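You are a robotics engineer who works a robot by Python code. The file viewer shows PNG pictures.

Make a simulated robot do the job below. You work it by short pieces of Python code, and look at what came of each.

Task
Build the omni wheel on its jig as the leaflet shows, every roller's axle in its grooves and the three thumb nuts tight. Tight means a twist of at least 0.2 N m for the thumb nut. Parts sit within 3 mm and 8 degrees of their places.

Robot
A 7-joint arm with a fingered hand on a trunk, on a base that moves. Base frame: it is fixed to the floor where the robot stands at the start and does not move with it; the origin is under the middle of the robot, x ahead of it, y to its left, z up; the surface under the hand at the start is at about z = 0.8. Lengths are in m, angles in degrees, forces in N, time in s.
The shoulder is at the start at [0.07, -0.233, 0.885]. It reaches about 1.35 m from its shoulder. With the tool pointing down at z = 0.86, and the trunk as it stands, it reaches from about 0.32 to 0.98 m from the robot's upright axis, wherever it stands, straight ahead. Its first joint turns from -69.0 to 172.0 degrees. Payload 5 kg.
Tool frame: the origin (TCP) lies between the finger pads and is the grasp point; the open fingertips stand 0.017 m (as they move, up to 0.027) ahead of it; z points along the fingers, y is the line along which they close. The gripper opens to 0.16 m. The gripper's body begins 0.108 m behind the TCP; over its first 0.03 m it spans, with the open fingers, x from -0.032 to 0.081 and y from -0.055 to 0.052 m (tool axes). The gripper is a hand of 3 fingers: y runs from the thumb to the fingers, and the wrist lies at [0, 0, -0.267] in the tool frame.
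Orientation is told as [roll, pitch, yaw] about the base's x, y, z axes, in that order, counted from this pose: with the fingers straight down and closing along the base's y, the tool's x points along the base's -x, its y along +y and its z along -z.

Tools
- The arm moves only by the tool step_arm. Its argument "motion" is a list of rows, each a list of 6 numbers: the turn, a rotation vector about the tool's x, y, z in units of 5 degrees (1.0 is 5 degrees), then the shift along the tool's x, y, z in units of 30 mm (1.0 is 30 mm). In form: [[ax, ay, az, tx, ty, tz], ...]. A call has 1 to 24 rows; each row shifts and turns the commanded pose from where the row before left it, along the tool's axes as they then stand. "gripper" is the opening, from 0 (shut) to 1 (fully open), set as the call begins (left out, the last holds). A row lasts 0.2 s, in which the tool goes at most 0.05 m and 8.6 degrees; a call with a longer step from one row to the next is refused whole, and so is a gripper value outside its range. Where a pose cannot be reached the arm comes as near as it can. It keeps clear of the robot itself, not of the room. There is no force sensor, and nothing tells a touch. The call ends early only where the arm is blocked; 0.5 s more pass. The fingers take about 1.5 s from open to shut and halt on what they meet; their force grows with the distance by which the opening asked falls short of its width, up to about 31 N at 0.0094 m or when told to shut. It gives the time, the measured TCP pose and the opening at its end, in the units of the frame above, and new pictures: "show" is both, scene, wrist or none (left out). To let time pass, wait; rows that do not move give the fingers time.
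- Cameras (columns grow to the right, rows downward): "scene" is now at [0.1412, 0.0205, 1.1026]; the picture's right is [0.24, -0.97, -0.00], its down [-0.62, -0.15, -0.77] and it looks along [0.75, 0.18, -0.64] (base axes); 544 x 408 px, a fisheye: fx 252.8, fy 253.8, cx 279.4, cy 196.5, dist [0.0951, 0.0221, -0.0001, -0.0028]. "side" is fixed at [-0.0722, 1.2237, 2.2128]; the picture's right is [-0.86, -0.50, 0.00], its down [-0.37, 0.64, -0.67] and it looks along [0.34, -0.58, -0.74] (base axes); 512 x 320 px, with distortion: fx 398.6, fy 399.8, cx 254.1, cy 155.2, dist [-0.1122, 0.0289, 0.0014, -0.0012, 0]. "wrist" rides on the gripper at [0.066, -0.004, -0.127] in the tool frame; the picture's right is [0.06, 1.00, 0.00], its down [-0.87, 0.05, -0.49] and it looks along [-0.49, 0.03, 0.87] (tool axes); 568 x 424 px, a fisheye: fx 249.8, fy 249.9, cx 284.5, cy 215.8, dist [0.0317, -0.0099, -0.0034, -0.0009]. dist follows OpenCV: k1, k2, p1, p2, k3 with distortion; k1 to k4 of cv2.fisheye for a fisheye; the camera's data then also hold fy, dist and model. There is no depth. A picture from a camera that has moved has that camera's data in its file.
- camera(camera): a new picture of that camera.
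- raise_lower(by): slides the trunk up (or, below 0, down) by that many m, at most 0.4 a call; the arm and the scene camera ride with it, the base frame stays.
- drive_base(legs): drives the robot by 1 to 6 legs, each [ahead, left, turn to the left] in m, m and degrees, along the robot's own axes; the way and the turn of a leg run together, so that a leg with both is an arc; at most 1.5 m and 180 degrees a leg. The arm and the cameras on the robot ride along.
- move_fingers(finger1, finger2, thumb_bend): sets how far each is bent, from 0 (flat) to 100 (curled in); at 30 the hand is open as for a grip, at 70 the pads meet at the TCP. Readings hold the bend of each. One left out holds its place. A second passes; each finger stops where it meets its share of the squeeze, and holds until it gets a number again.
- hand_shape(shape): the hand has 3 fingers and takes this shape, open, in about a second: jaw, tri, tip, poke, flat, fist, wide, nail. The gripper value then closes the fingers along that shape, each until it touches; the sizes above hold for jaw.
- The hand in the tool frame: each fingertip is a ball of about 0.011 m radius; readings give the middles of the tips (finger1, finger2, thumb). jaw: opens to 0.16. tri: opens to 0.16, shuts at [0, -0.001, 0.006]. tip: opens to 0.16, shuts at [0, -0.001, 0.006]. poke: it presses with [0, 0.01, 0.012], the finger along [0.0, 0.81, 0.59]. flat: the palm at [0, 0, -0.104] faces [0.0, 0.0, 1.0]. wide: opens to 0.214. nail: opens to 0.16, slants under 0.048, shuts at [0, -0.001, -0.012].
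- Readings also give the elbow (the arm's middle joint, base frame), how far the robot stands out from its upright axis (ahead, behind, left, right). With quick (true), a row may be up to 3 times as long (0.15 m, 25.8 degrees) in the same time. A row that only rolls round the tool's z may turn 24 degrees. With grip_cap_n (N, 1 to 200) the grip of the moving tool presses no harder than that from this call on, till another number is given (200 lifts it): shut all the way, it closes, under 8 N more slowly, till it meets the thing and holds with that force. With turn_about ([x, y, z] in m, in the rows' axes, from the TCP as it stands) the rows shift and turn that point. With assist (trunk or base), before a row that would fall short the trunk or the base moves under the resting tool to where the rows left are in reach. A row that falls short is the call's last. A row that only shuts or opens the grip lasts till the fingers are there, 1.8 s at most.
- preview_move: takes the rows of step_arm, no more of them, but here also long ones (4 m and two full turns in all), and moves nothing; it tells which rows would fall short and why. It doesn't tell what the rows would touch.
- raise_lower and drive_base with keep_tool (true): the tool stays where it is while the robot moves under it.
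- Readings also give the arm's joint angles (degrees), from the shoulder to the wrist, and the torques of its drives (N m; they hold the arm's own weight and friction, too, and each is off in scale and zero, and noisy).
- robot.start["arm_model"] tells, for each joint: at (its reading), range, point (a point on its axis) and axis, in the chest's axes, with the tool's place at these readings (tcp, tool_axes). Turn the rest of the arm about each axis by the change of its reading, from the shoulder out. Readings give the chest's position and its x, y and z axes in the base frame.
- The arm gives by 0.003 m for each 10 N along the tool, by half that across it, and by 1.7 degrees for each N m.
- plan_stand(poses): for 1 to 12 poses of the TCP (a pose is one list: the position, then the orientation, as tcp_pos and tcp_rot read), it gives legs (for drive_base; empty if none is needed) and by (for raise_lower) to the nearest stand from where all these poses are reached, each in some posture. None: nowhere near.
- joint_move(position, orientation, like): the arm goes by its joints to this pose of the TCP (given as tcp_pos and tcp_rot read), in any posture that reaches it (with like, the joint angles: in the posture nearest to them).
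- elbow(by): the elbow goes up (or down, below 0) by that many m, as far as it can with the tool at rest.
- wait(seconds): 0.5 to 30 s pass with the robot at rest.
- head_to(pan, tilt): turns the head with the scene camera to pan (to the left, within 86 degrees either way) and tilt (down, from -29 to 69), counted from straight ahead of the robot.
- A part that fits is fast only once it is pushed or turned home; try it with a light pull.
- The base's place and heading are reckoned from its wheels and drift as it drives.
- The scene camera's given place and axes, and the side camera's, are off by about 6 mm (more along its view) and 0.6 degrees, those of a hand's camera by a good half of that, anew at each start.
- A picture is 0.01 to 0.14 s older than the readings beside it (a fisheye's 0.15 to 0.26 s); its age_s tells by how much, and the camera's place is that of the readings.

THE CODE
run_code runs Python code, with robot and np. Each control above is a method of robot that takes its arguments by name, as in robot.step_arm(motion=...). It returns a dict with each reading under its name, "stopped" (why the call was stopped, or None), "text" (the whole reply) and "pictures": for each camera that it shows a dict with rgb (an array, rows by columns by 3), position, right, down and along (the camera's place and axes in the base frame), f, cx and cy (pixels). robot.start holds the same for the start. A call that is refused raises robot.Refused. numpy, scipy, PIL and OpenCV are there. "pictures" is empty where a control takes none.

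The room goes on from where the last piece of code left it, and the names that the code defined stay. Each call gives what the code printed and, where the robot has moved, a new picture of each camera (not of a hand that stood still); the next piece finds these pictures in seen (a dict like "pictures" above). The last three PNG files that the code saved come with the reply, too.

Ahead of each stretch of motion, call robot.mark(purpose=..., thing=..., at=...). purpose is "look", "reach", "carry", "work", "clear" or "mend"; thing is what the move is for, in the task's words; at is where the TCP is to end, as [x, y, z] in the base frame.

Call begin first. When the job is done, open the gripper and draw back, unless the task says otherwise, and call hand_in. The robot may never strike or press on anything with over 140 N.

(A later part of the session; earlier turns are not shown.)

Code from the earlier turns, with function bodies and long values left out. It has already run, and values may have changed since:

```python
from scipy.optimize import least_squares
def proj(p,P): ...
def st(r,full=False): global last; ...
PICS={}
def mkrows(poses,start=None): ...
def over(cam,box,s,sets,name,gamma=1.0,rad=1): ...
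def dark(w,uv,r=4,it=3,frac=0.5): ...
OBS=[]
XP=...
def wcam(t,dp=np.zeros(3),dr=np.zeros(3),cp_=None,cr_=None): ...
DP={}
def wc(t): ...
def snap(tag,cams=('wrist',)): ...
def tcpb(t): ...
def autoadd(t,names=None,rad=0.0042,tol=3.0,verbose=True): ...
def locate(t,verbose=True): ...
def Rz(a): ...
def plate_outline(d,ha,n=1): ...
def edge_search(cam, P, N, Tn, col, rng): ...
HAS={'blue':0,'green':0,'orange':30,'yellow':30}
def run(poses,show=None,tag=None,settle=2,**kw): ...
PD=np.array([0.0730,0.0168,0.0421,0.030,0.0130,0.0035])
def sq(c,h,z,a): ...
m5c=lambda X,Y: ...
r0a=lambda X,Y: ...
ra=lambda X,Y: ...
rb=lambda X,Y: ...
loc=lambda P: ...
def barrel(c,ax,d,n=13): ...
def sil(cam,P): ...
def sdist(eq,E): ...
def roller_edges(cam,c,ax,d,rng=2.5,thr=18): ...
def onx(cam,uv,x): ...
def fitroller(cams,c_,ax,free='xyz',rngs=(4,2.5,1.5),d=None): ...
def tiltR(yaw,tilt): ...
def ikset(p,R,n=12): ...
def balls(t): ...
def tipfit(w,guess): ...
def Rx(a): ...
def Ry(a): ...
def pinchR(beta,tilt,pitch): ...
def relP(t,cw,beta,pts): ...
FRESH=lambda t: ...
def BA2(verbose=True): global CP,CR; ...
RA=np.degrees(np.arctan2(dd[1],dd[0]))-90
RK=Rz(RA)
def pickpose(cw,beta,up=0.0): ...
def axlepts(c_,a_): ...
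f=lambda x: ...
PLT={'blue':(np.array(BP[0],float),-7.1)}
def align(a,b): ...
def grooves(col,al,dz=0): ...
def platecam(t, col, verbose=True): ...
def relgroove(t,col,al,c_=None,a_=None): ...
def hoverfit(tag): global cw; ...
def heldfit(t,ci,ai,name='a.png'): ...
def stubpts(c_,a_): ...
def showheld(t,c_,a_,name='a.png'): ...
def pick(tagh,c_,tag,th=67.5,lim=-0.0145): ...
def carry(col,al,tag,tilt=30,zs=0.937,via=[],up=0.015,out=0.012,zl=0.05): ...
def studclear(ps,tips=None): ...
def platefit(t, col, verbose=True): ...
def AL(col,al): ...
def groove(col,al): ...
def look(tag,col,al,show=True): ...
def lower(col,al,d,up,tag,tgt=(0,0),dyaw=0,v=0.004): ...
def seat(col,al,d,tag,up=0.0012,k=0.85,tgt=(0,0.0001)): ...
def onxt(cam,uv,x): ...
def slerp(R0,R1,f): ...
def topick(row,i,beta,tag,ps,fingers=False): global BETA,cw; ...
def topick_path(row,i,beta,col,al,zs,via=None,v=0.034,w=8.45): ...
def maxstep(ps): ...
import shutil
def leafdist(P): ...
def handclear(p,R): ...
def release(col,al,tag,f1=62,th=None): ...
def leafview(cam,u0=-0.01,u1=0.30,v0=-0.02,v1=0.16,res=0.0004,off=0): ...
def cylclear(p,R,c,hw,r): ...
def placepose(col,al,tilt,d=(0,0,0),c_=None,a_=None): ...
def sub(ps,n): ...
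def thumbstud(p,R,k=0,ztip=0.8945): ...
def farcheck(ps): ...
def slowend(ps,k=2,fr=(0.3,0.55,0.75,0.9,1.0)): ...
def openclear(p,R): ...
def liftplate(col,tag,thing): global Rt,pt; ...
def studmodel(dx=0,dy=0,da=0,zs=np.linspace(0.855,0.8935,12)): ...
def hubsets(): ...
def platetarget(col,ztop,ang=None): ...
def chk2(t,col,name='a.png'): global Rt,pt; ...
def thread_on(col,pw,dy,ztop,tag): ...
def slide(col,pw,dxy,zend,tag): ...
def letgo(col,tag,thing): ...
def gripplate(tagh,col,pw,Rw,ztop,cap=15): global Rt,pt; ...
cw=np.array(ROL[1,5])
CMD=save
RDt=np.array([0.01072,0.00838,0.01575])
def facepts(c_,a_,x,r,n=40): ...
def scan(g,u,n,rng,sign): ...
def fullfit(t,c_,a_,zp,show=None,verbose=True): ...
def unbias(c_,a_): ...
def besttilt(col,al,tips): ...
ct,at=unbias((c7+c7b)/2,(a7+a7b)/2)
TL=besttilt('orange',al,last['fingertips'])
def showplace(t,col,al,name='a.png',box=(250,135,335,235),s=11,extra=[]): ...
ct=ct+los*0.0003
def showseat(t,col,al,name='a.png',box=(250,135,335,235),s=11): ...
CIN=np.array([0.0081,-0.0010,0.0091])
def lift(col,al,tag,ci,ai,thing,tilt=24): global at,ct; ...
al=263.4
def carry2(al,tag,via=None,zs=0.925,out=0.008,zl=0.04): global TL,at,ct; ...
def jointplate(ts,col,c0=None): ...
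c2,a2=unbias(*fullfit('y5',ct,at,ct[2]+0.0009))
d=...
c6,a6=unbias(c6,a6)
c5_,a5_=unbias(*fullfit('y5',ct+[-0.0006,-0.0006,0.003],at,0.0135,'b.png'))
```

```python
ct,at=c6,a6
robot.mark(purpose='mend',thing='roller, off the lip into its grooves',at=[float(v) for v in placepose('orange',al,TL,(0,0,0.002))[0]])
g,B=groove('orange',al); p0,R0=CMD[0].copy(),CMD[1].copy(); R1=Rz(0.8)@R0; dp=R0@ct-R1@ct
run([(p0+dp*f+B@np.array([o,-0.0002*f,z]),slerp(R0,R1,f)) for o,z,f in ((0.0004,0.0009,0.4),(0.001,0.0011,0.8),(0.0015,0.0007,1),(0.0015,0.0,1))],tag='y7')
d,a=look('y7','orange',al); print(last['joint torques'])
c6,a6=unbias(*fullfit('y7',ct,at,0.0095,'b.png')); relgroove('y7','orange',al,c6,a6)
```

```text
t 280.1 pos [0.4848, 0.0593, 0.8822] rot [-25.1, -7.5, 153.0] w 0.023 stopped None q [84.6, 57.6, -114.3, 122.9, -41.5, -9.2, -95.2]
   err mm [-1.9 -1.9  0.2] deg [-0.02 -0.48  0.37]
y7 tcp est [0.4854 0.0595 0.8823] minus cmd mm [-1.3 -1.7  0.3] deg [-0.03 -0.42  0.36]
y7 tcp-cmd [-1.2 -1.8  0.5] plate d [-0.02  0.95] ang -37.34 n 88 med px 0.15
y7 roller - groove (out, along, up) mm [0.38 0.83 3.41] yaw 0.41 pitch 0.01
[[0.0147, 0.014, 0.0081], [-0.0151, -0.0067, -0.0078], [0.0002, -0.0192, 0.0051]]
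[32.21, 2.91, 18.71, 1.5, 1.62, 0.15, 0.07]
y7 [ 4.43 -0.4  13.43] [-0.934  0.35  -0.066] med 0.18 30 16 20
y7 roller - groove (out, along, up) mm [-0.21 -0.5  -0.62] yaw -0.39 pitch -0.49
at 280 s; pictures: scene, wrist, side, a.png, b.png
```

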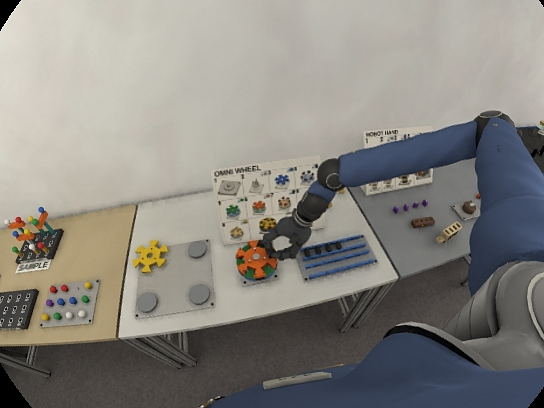

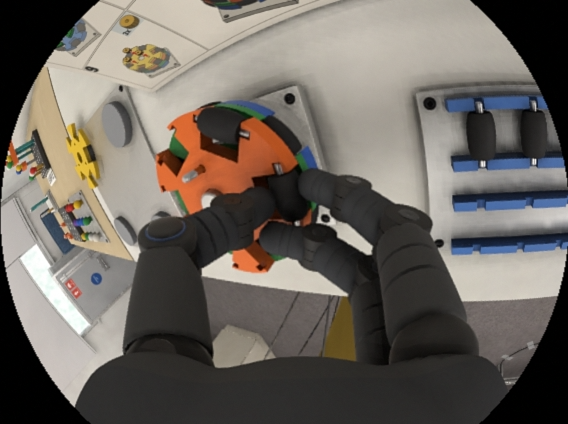

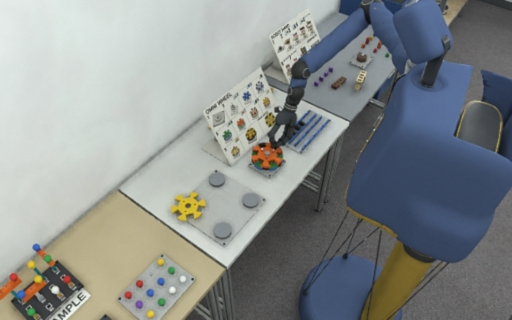

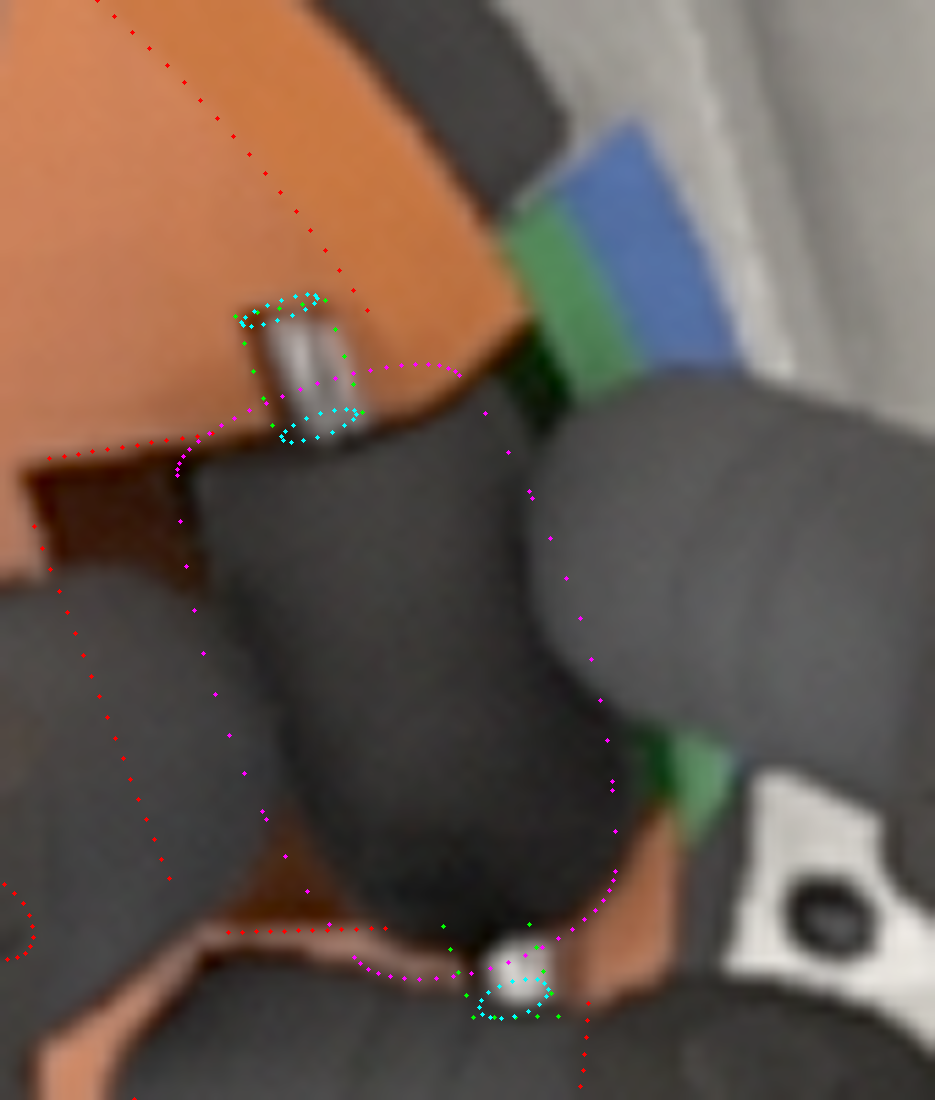

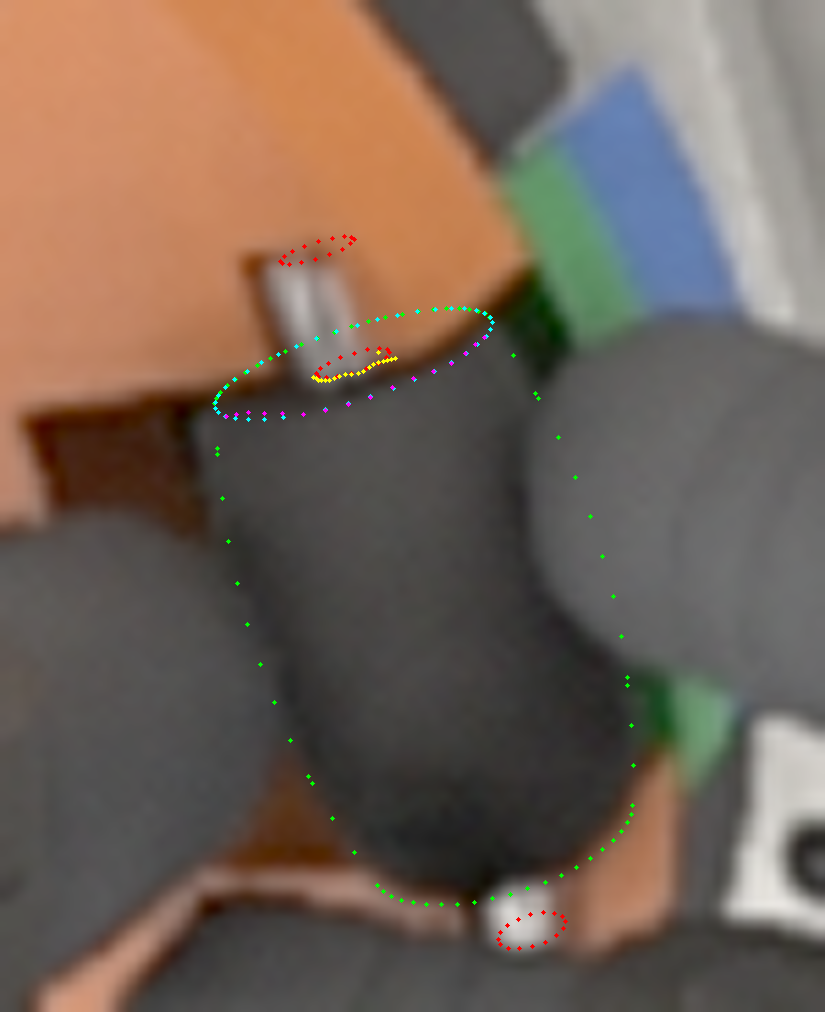

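```python
release('orange',al,'y8',th=65.3)
def seatfit(t,col,al):
    g,B=groove(col,al); c_,a_,med,n=fitroller([wc(t)],g+[0,0,0.0006],B[:,1],free='xy',d=RDt); print('seated fit',np.round((c_-g)@B*1e3,2),round(med,2),n); showseat(t,col,al)
seatfit('y8','orange',al)
```

```text
t 281.5 pos [0.485, 0.0597, 0.882] rot [-25.1, -7.5, 153.0] w 0.0343 stopped None q [84.6, 57.5, -114.3, 122.9, -41.5, -9.2, -95.2]
y8 tcp est [0.4855 0.0599 0.8822] minus cmd mm [-1.2 -1.3  0.2] deg [-0.03 -0.42  0.38]
y8 tcp-cmd [-1.3 -1.9 -0.5] plate d [-0.14  1.04] ang -37.36 n 89 med px 0.22
y8 roller - groove (out, along, up) mm [0.62 0.86 2.46] yaw 0.42 pitch -0.13
[[0.0146, 0.0251, 0.0066], [-0.0151, -0.0067, -0.0078], [-0.0003, -0.0215, 0.0061]]
seated fit [1.27 0.09 0.6 ] 0.36 30
at 281 s; pictures: scene, wrist, side, a.png
```

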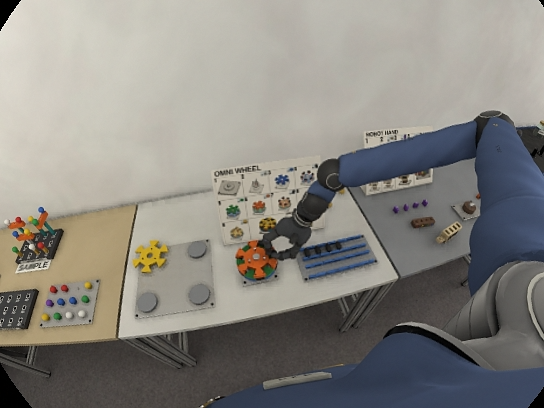

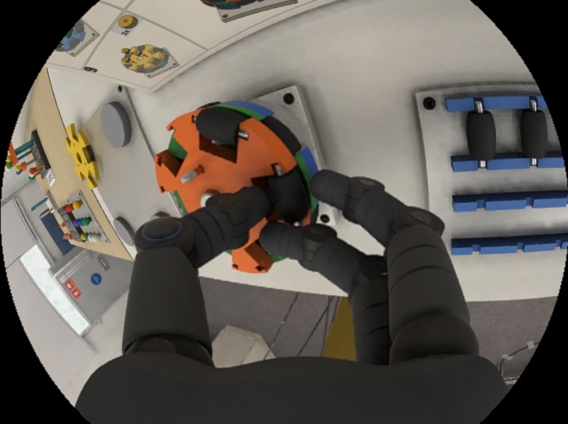

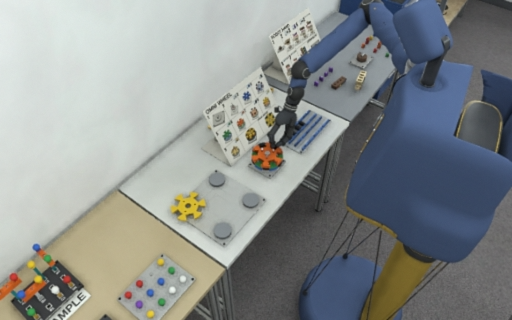

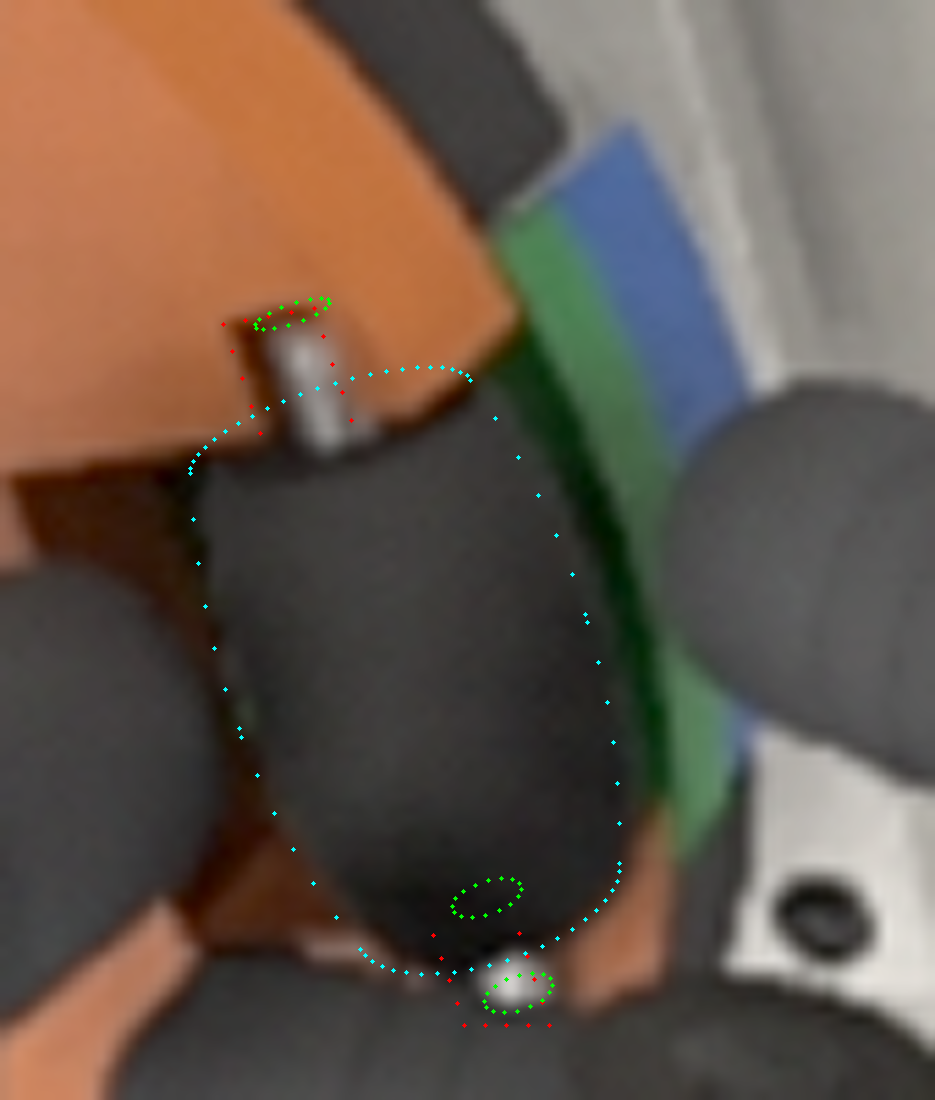

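```python
OFFP=np.array([-0.0006,-0.0018,-0.0012])
ps=topick_path(1,3,RA+270,'orange',al,0.925)
print(len(ps),studclear(ps),maxstep(ps),min(handclear(p,R).min() for p,R in ps))
cf=topick(1,3,RA+270,'z1',ps)
```

```text
13 [ 11  13  30  52  79 109 139 170 201 232 255 260 260] [ 2.9 31.4] 100
13 rows
t 284.6 pos [0.4641, -0.1942, 0.8403] rot [-3.0, -1.1, 152.3] w 0.036 stopped None q [90.5, 66.6, -121.7, 116.6, -59.1, -11.7, -106.3]
   err mm [ 0.1 -2.6  0.2] deg [ 0.19 -0.08  0.12]
z1 tcp est [ 0.4637 -0.1941  0.8405] minus cmd mm [-0.3 -2.5  0.5] deg [ 0.12 -0.03  0.11]
[[0.0155, 0.0267, 0.0056], [-0.0151, -0.0067, -0.0078], [0.0, -0.0224, 0.0049]] [62.0, 79.0, 64.0]
z1 [('jFR', array([-1.5, -0.1])), ('jNR', array([-1.8,  0.2]))]
z1 tcp [ 0.4629 -0.1952  0.8394] [ -2.89  -1.07 152.41] minus cmd [-1.  -3.6 -0.6] px 0.15
roller [-0.1  0.5  0. ] 0.32 60
tips rel roller [[3.2, 31.7, 13.6], [19.8, -9.6, 29.2], [0.1, -19.5, 17.0]]
at 285 s; pictures: scene, wrist, side, a.png
```

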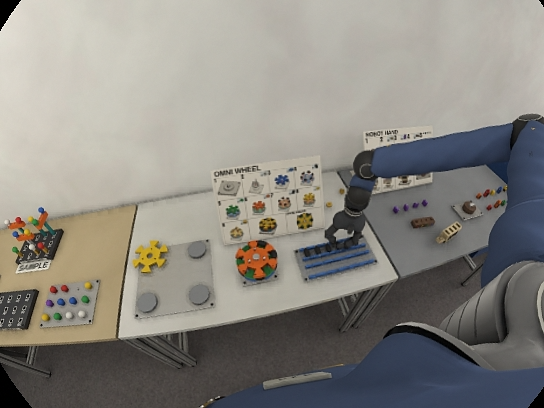

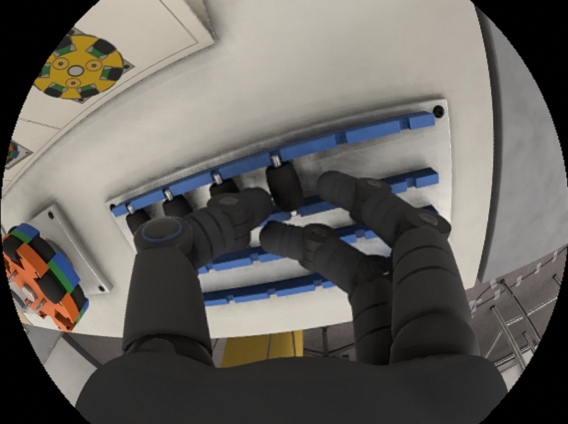

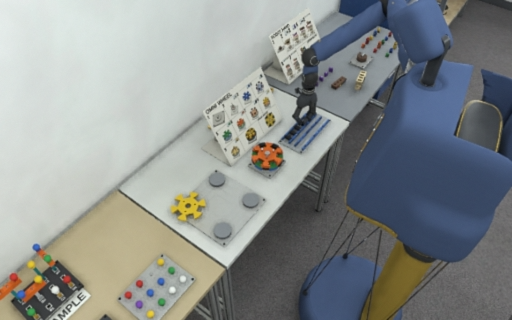

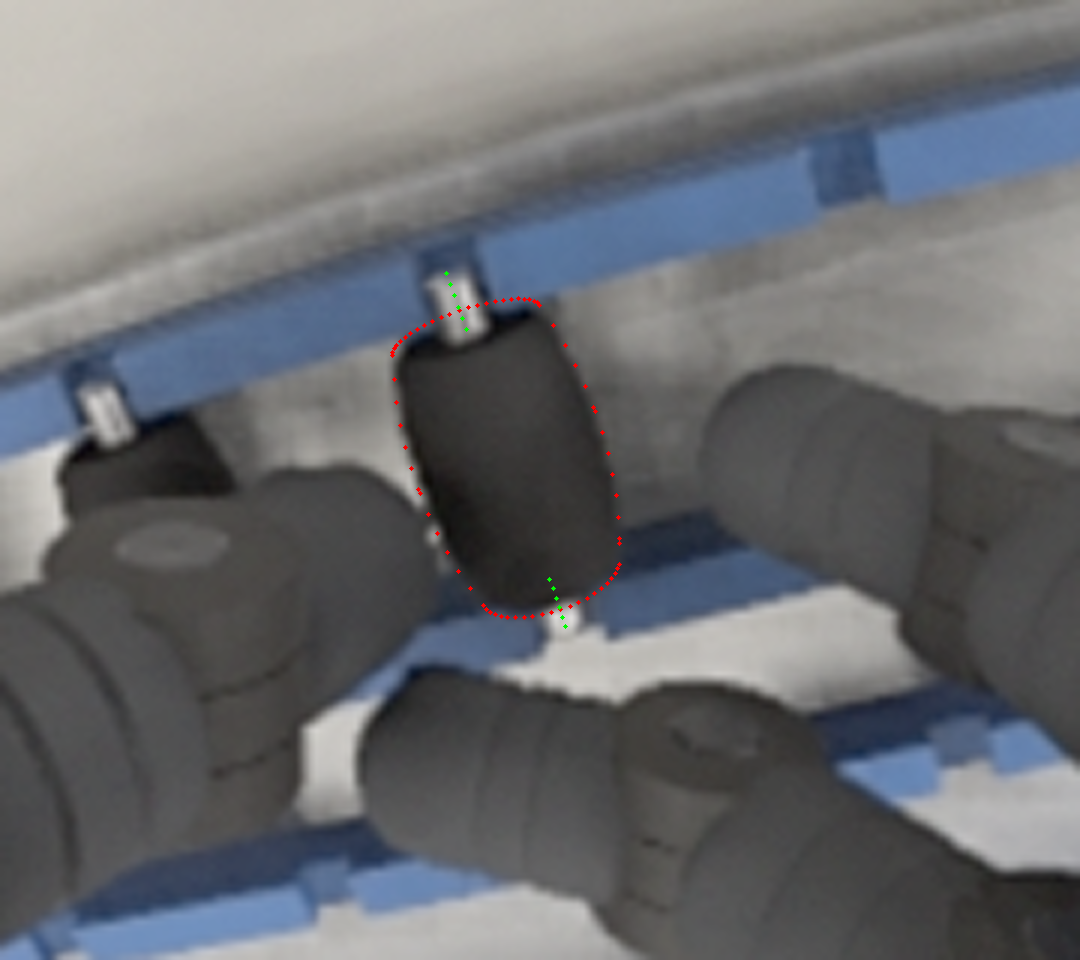

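```python
u=proj(wc('z1'),XP['rFR'])[0]; v=dark(PICS['z1']['wrist'],u,6.5,it=6); print(u,v-u)
if np.linalg.norm(v-u)<3.5: OBS.append(('z1','wrist','rFR',v))
locate('z1'); cf,_,med,n=fitroller([wc('z1')],cw,RK[:,0],free='xy'); print(np.round((cf-cw)@RK*1e3,1))
def pick(tagh,c_,tag,th=66.9,lim=-0.0145):
    p,R=tcpb(tagh); dl=(c_-R@CIN)-p; print('move mm',np.round(dl*1e3,1))
    assert np.abs(dl[:2]).max()<0.004 and lim<dl[2]<-0.008
    run([(CMD[0]+dl*f,CMD[1]) for f in ([0.7,0.7,0.1],[1,1,0.35],[1,1,0.7],[1,1,0.92],[1,1,1])])
    st(robot.move_fingers(finger1=70,thumb_bend=th)); print(last['fingertips'],last['bend'])
    snap(tag); autoadd(tag,verbose=False); locate(tag)
    p,R=tcpb(tag); ci=R.T@(c_-p); ai=R.T@RK[:,0]; ai=ai*-np.sign(ai[0]); print('in hand',np.round(ci*1e3,1),np.round(ai,3))
    over(wc(tag),(225,125,345,245),8,[axlepts(c_,RK[:,0])],'a.png',0.65,rad=2)
    return ci,ai
ci,ai=pick('z1',cf,'z2',th=67.0)
al=203.0
lift('orange',al,'z3',ci,ai,'roller to the near notch of the orange plate')
```

```text
[437.6699 112.4118] [ 0.0511 -1.288 ]
z1 tcp [ 0.4623 -0.1949  0.8394] [ -2.88  -1.06 152.29] minus cmd [-1.7 -3.3 -0.7] px 0.21
[-0.6  0.7  0. ]
move mm [  0.7   3.  -11.5]
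t 286.1 pos [0.4638, -0.1911, 0.8277] rot [-2.9, -1.0, 152.3] w 0.0343 stopped None q [89.3, 65.9, -121.7, 115.8, -58.0, -12.3, -106.5]
   err mm [-0.8 -2.5 -0.8] deg [ 0.05 -0.12  0.12]
t 287.4 pos [0.4646, -0.1912, 0.8266] rot [-2.9, -1.0, 152.3] w 0.0265 stopped None q [89.3, 65.8, -121.7, 115.8, -58.0, -12.3, -106.5]
[[0.0148, 0.0198, 0.0083], [-0.0151, -0.0067, -0.0078], [-0.0006, -0.0186, 0.0047]] [65.0, 79.0, 67.0]
z2 tcp est [ 0.4644 -0.1906  0.8277] minus cmd mm [-0.3 -2.  -0.8] deg [ 0.09 -0.15  0.13]
z2 tcp [ 0.4644 -0.1913  0.8278] [ -2.96  -0.95 152.38] minus cmd [-0.2 -2.7 -0.8] px 0.21
in hand [7.1 0.2 9. ] [-0.934  0.358 -0.003]
t 289.0 pos [0.4634, -0.1907, 0.8403] rot [-2.9, -1.0, 152.3] w 0.0256 stopped None q [90.2, 66.4, -121.2, 116.6, -59.3, -11.9, -106.0]
   err mm [-1.2 -2.1 -0.2] deg [ 0.05 -0.12  0.12]
z3 tcp est [ 0.4637 -0.1905  0.8404] minus cmd mm [-1.  -1.9 -0.1] deg [ 0.06 -0.12  0.17]
[[0.0152, 0.02, 0.0074], [-0.0151, -0.006, -0.0063], [-0.0004, -0.0175, 0.005]] [65.0, 78.0, 67.0]
z3 [ 7.43  1.73 10.  ] [-0.92   0.392  0.001] med 0.25 57 11 20
held [7.82 1.67 9.1 ] [-0.921  0.389  0.03 ]
at 289 s; pictures: scene, wrist, side, a.png, b.png
```

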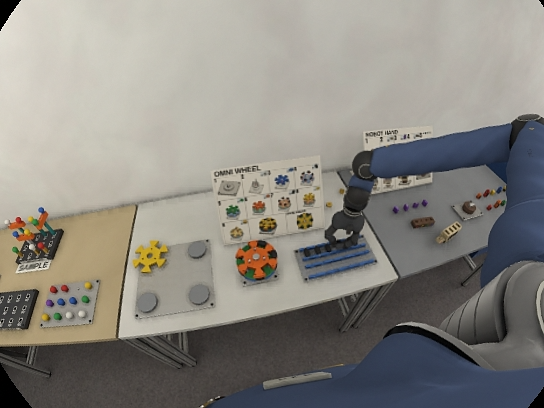

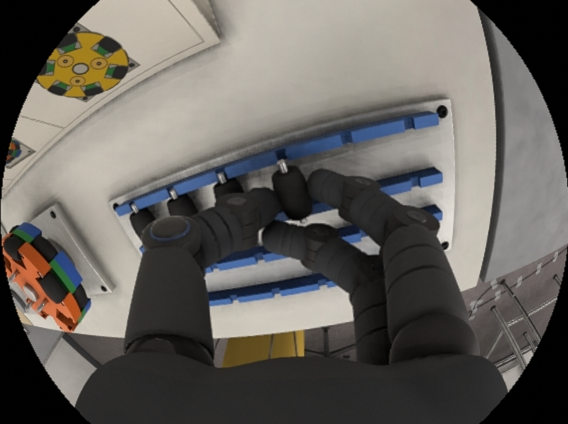

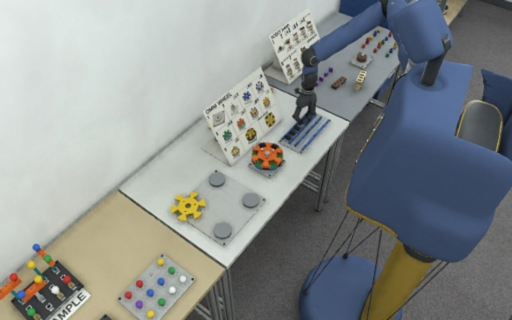

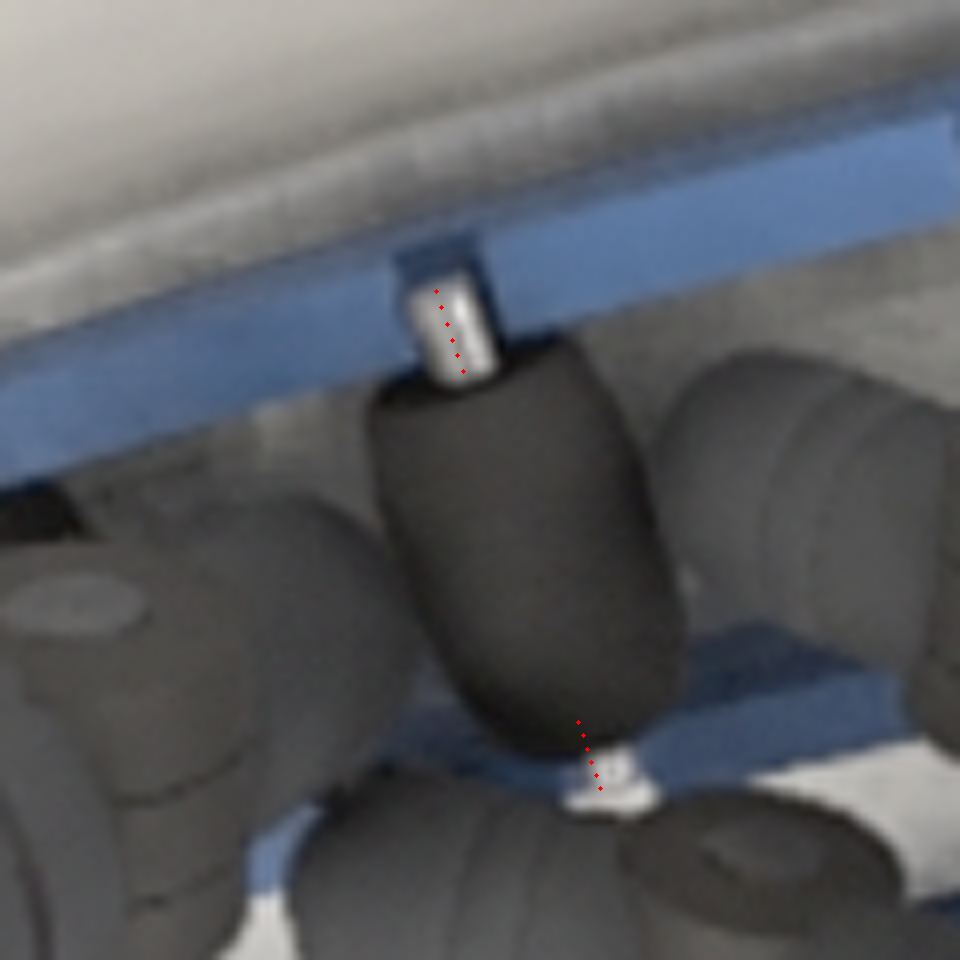

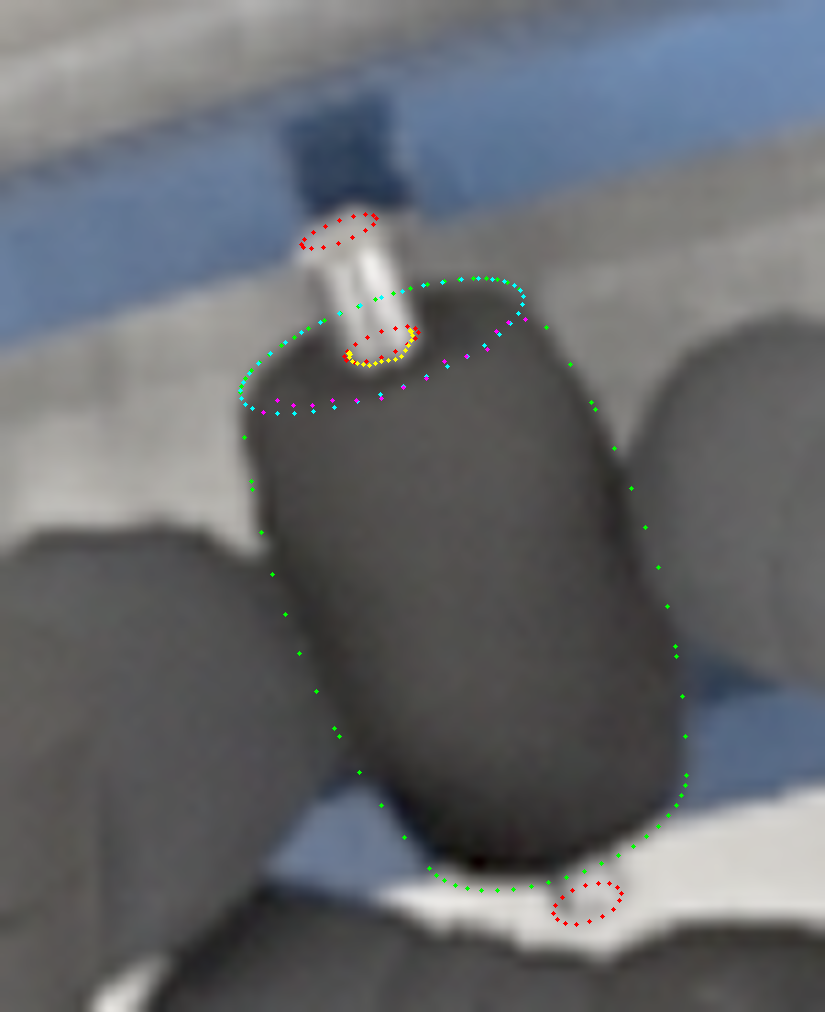

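```python
def carry2(al,tag,via=None,zs=0.925,out=0.008,zl=0.04):
    global TL,ct,at
    TL=besttilt('orange',al,last['fingertips'])
    Rh=placepose('orange',al,TL)[1]
    ps=carry('orange',al,tag,tilt=TL,zs=zs,out=out,zl=zl,via=via(Rh) if via else [],up=0.018)
    sc=studclear(ps); hc=min(int(handclear(p,R).min()) for p,R in ps); print(len(ps),sc,maxstep(ps),hc); assert sc.min()>=8 and hc>15
    tx=robot.preview_move(motion=mkrows(sub(ps,min(24,len(ps)))))['text']; assert 'every row is in reach' in tx,tx
    run(ps,tag=tag)
    c2,a2=unbias(*fullfit(tag,ct,at,ct[2]+0.0009)); print('shift in hand mm',np.round((c2-ct)*1e3,2),np.round(a2-at,3))
    ct=(ct+c2)/2; at=(at+a2)/np.linalg.norm(at+a2)
    return look(tag,'orange',al)
OFF=np.array([-0.0016,-0.0016,-0.0006])
d,a=carry2(al,'z4',zs=0.93)
```

```text
tilt 26 room mm 0.9
15 [261 259 243 218 192 167 142 118  95  72  53  39  32  22  13] [ 6.  27.1] 106
t 292.7 pos [0.4366, 0.1069, 0.8995] rot [-23.7, -11.1, 93.0] w 0.0257 stopped None q [83.7, 45.7, -116.3, 137.5, -53.7, -47.6, -13.0]
   err mm [-3.1 -2.2 -0.9] deg [-0.2  -0.04  0.48]
z4 tcp est [0.4371 0.1075 0.8994] minus cmd mm [-2.6 -1.6 -1. ] deg [-0.16 -0.05  0.47]
z4 [7.77 1.86 9.71] [-0.914  0.407  0.005] med 0.25 52 12 20
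shift in hand mm [ 0.34  0.14 -0.29] [0.006 0.014 0.005]
z4 tcp-cmd [-3.3 -2.8 -0.6] plate d [-0.17  0.33] ang -37.61 n 93 med px 0.14
z4 roller - groove (out, along, up) mm [ 1.81  0.27 18.04] yaw 1.05 pitch 0.46
[[0.0152, 0.02, 0.0074], [-0.0151, -0.006, -0.0063], [0.0004, -0.0169, 0.005]]
at 293 s; pictures: scene, wrist, side, a.png
```

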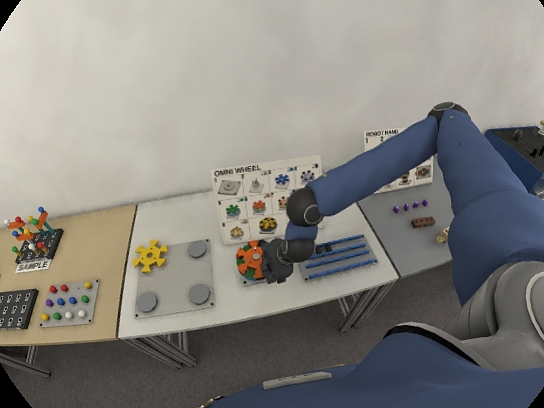

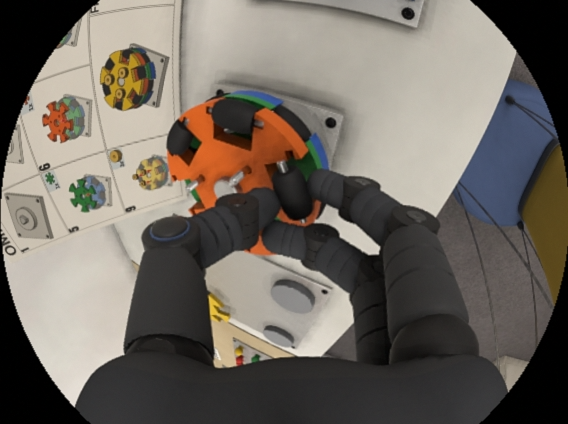

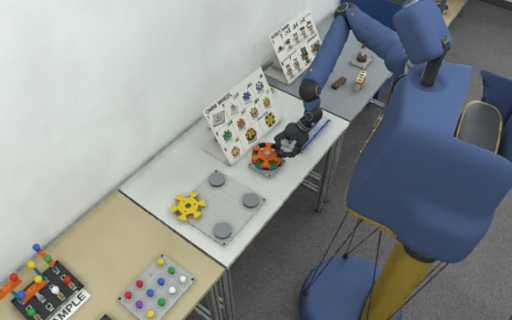

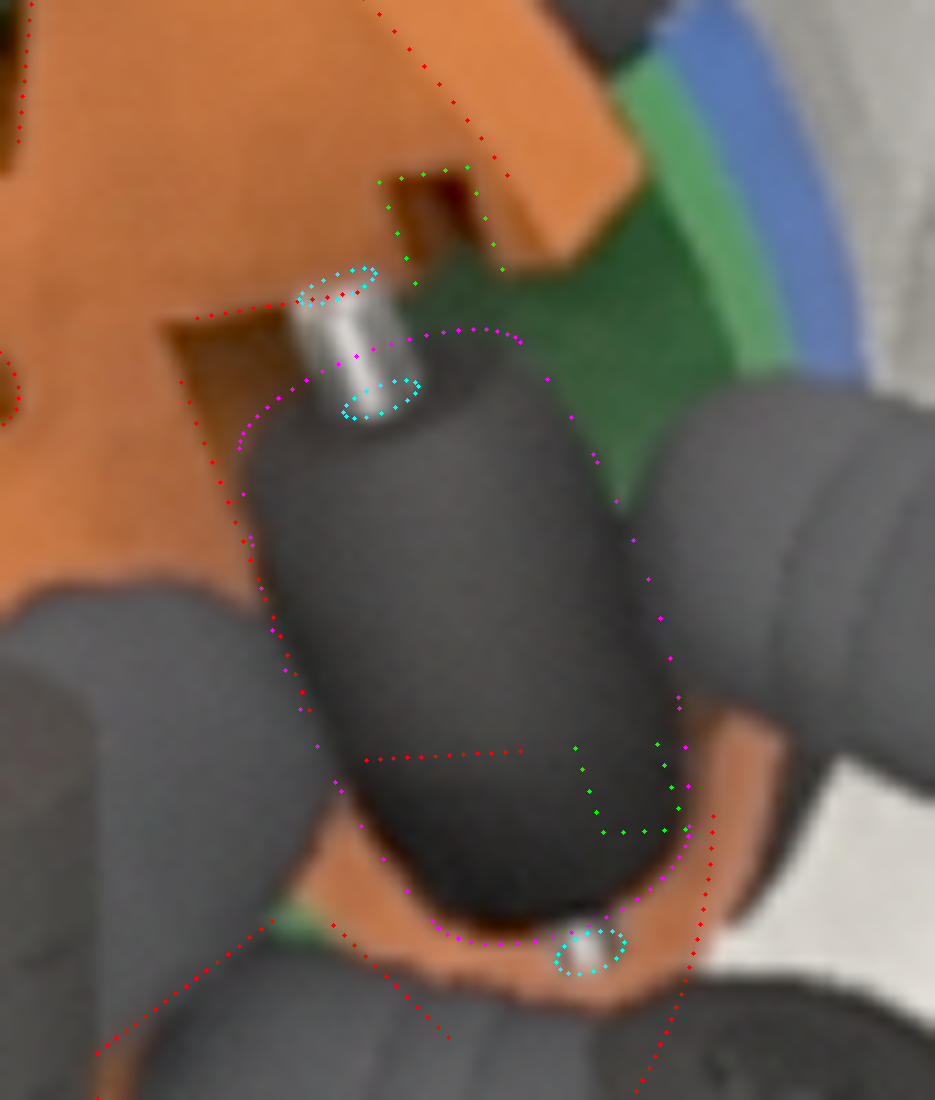

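```python
def lower(col,al,d,up,tag,tgt=(0,0),dyaw=0):
    g,B=groove(col,al); dl=np.r_[tgt,up]-d; R0=CMD[1].copy(); R=Rz(dyaw)@R0; dp=R0@ct-R@ct; p=CMD[0]+dp
    run([(p+B@(dl*f),R) for f in ([1,1,0.08],[1,1,0.25],[1,1,0.55],[1,1,0.85],[1,1,1])],tag=tag)
    r=look(tag,col,al)
    c2,a2=unbias(*fullfit(tag,ct,at,ct[2]+0.0009)); print('shift in hand mm',np.round((c2-ct)*1e3,2),np.round(a2-at,3))
    return r
d,a=lower('orange',al,d,0.0075,'z5',tgt=(0.0001,0.0),dyaw=-0.9)
```

```text
t 294.1 pos [0.4391, 0.1073, 0.8893] rot [-23.7, -11.2, 91.9] w 0.0257 stopped None q [82.5, 45.6, -116.3, 136.5, -52.9, -48.3, -13.3]
   err mm [-2.2 -2.7 -0.5] deg [-0.11 -0.04  0.28]
z5 tcp est [0.4401 0.1083 0.8894] minus cmd mm [-1.2 -1.7 -0.4] deg [-0.07 -0.07  0.32]
z5 tcp-cmd [-1.6 -2.8 -1.5] plate d [-0.08  0.2 ] ang -37.68 n 86 med px 0.14
z5 roller - groove (out, along, up) mm [-1.38  0.6   6.68] yaw 0.08 pitch 0.36
[[0.0152, 0.02, 0.0074], [-0.0151, -0.006, -0.0063], [0.0004, -0.0169, 0.005]]
z5 [8.6  1.67 8.25] [-0.917  0.398  0.023] med 0.26 36 12 20
shift in hand mm [ 1.   -0.12 -1.61] [-0.    -0.002  0.02 ]
at 294 s; pictures: scene, wrist, side, a.png
```

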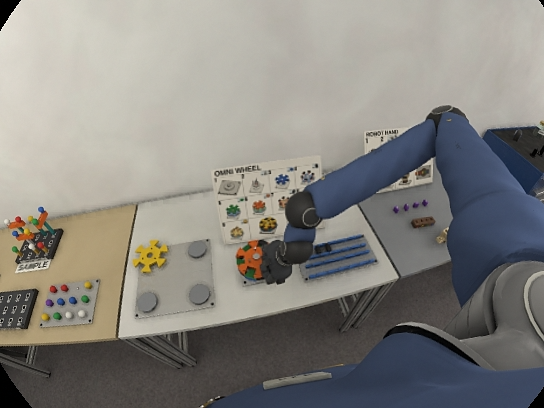

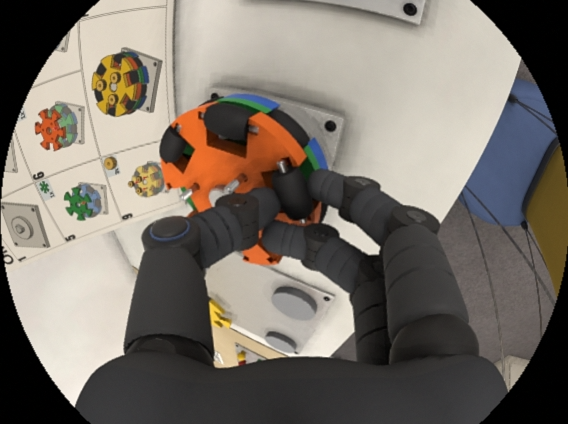

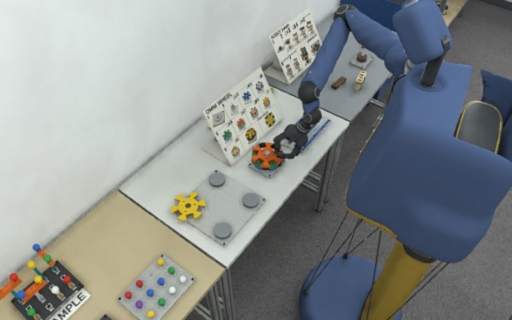

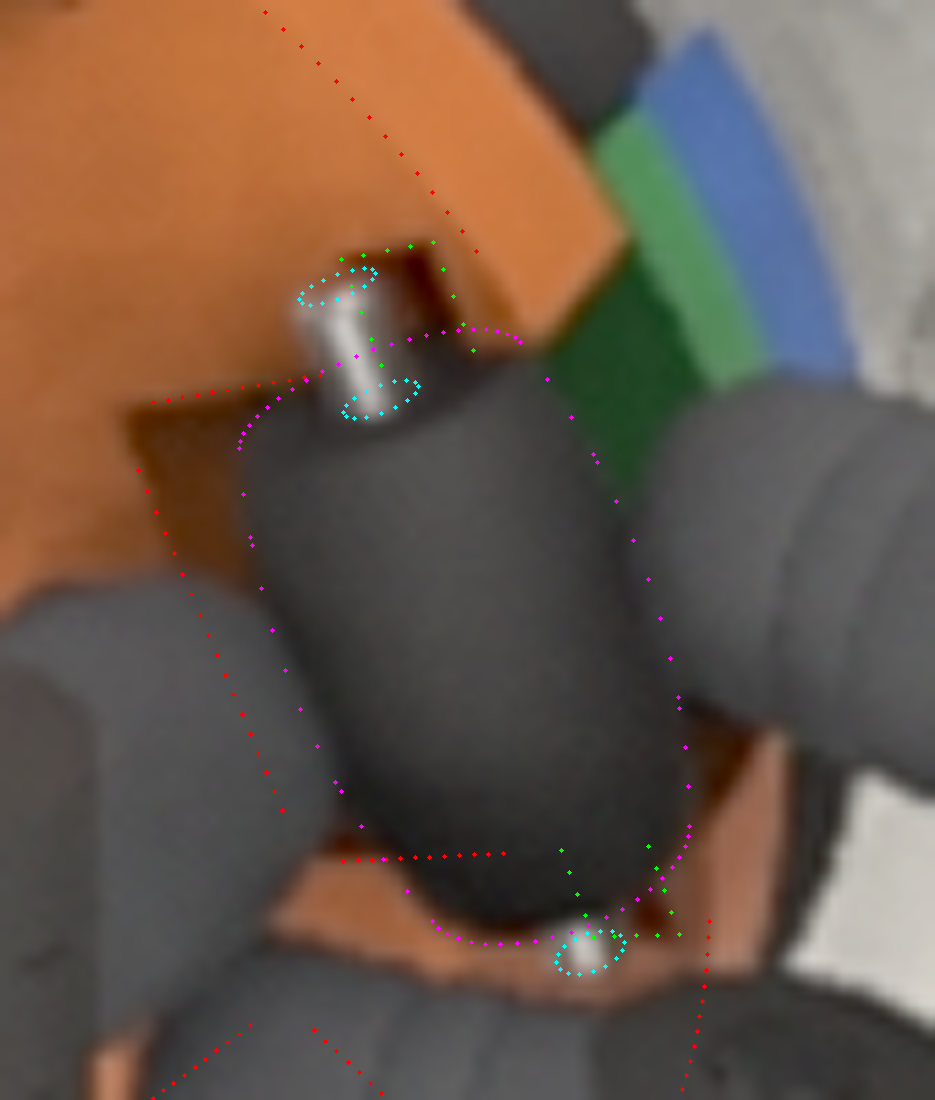

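```python
def nudge(col,al,d,tag,k=0.85,tgt=(0.0001,0.0),up=0.0066):
    g,B=groove(col,al); dl=np.r_[tgt,up]-d; dl[:2]*=k; dl[2]=min(dl[2],0)
    run([(CMD[0]+B@dl,CMD[1])],tag=tag); return look(tag,col,al)
d,a=nudge('orange',al,d,'z6'); shutil.copy('a.png','b.png')
if np.abs(d[:2]).max()<0.0007: d,a=seat('orange',al,d,'z7',up=0.0018,k=0.5,tgt=(0.0001,0.0))
```

```text
t 294.8 pos [0.4371, 0.1082, 0.8877] rot [-23.7, -11.2, 91.9] w 0.0257 stopped None q [82.4, 45.5, -116.3, 136.6, -53.0, -48.6, -13.1]
   err mm [-2.8 -1.8 -2.1] deg [-0.11 -0.04  0.28]
z6 tcp est [0.4377 0.1081 0.8878] minus cmd mm [-2.3 -1.9 -1.9] deg [-0.08 -0.06  0.33]
z6 tcp-cmd [-1.7 -2.2 -1.8] plate d [-0.2   0.28] ang -37.71 n 88 med px 0.14
z6 roller - groove (out, along, up) mm [-0.39 -0.42  6.32] yaw 0.13 pitch 0.42
[[0.0152, 0.02, 0.0074], [-0.0151, -0.006, -0.0063], [0.0004, -0.0169, 0.005]]
t 296.3 pos [0.4372, 0.1063, 0.8833] rot [-23.7, -11.2, 91.9] w 0.0257 stopped None q [81.9, 45.6, -116.4, 136.4, -52.4, -48.9, -13.9]
   err mm [-2.6 -3.4 -1.9] deg [-0.11 -0.04  0.28]
z7 tcp est [0.4382 0.1068 0.8845] minus cmd mm [-1.6 -3.  -0.7] deg [-0.05 -0.07  0.32]
z7 tcp-cmd [-2.1 -2.5 -1. ] plate d [0.07 0.05] ang -37.78 n 87 med px 0.13
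z7 roller - groove (out, along, up) mm [ 0.56 -0.28  2.53] yaw 0.17 pitch 0.39
[[0.0142, 0.0183, 0.0084], [-0.0143, -0.0064, -0.008], [-0.0002, -0.0196, 0.004]]
at 296 s; pictures: scene, wrist, side, b.png, a.png
```

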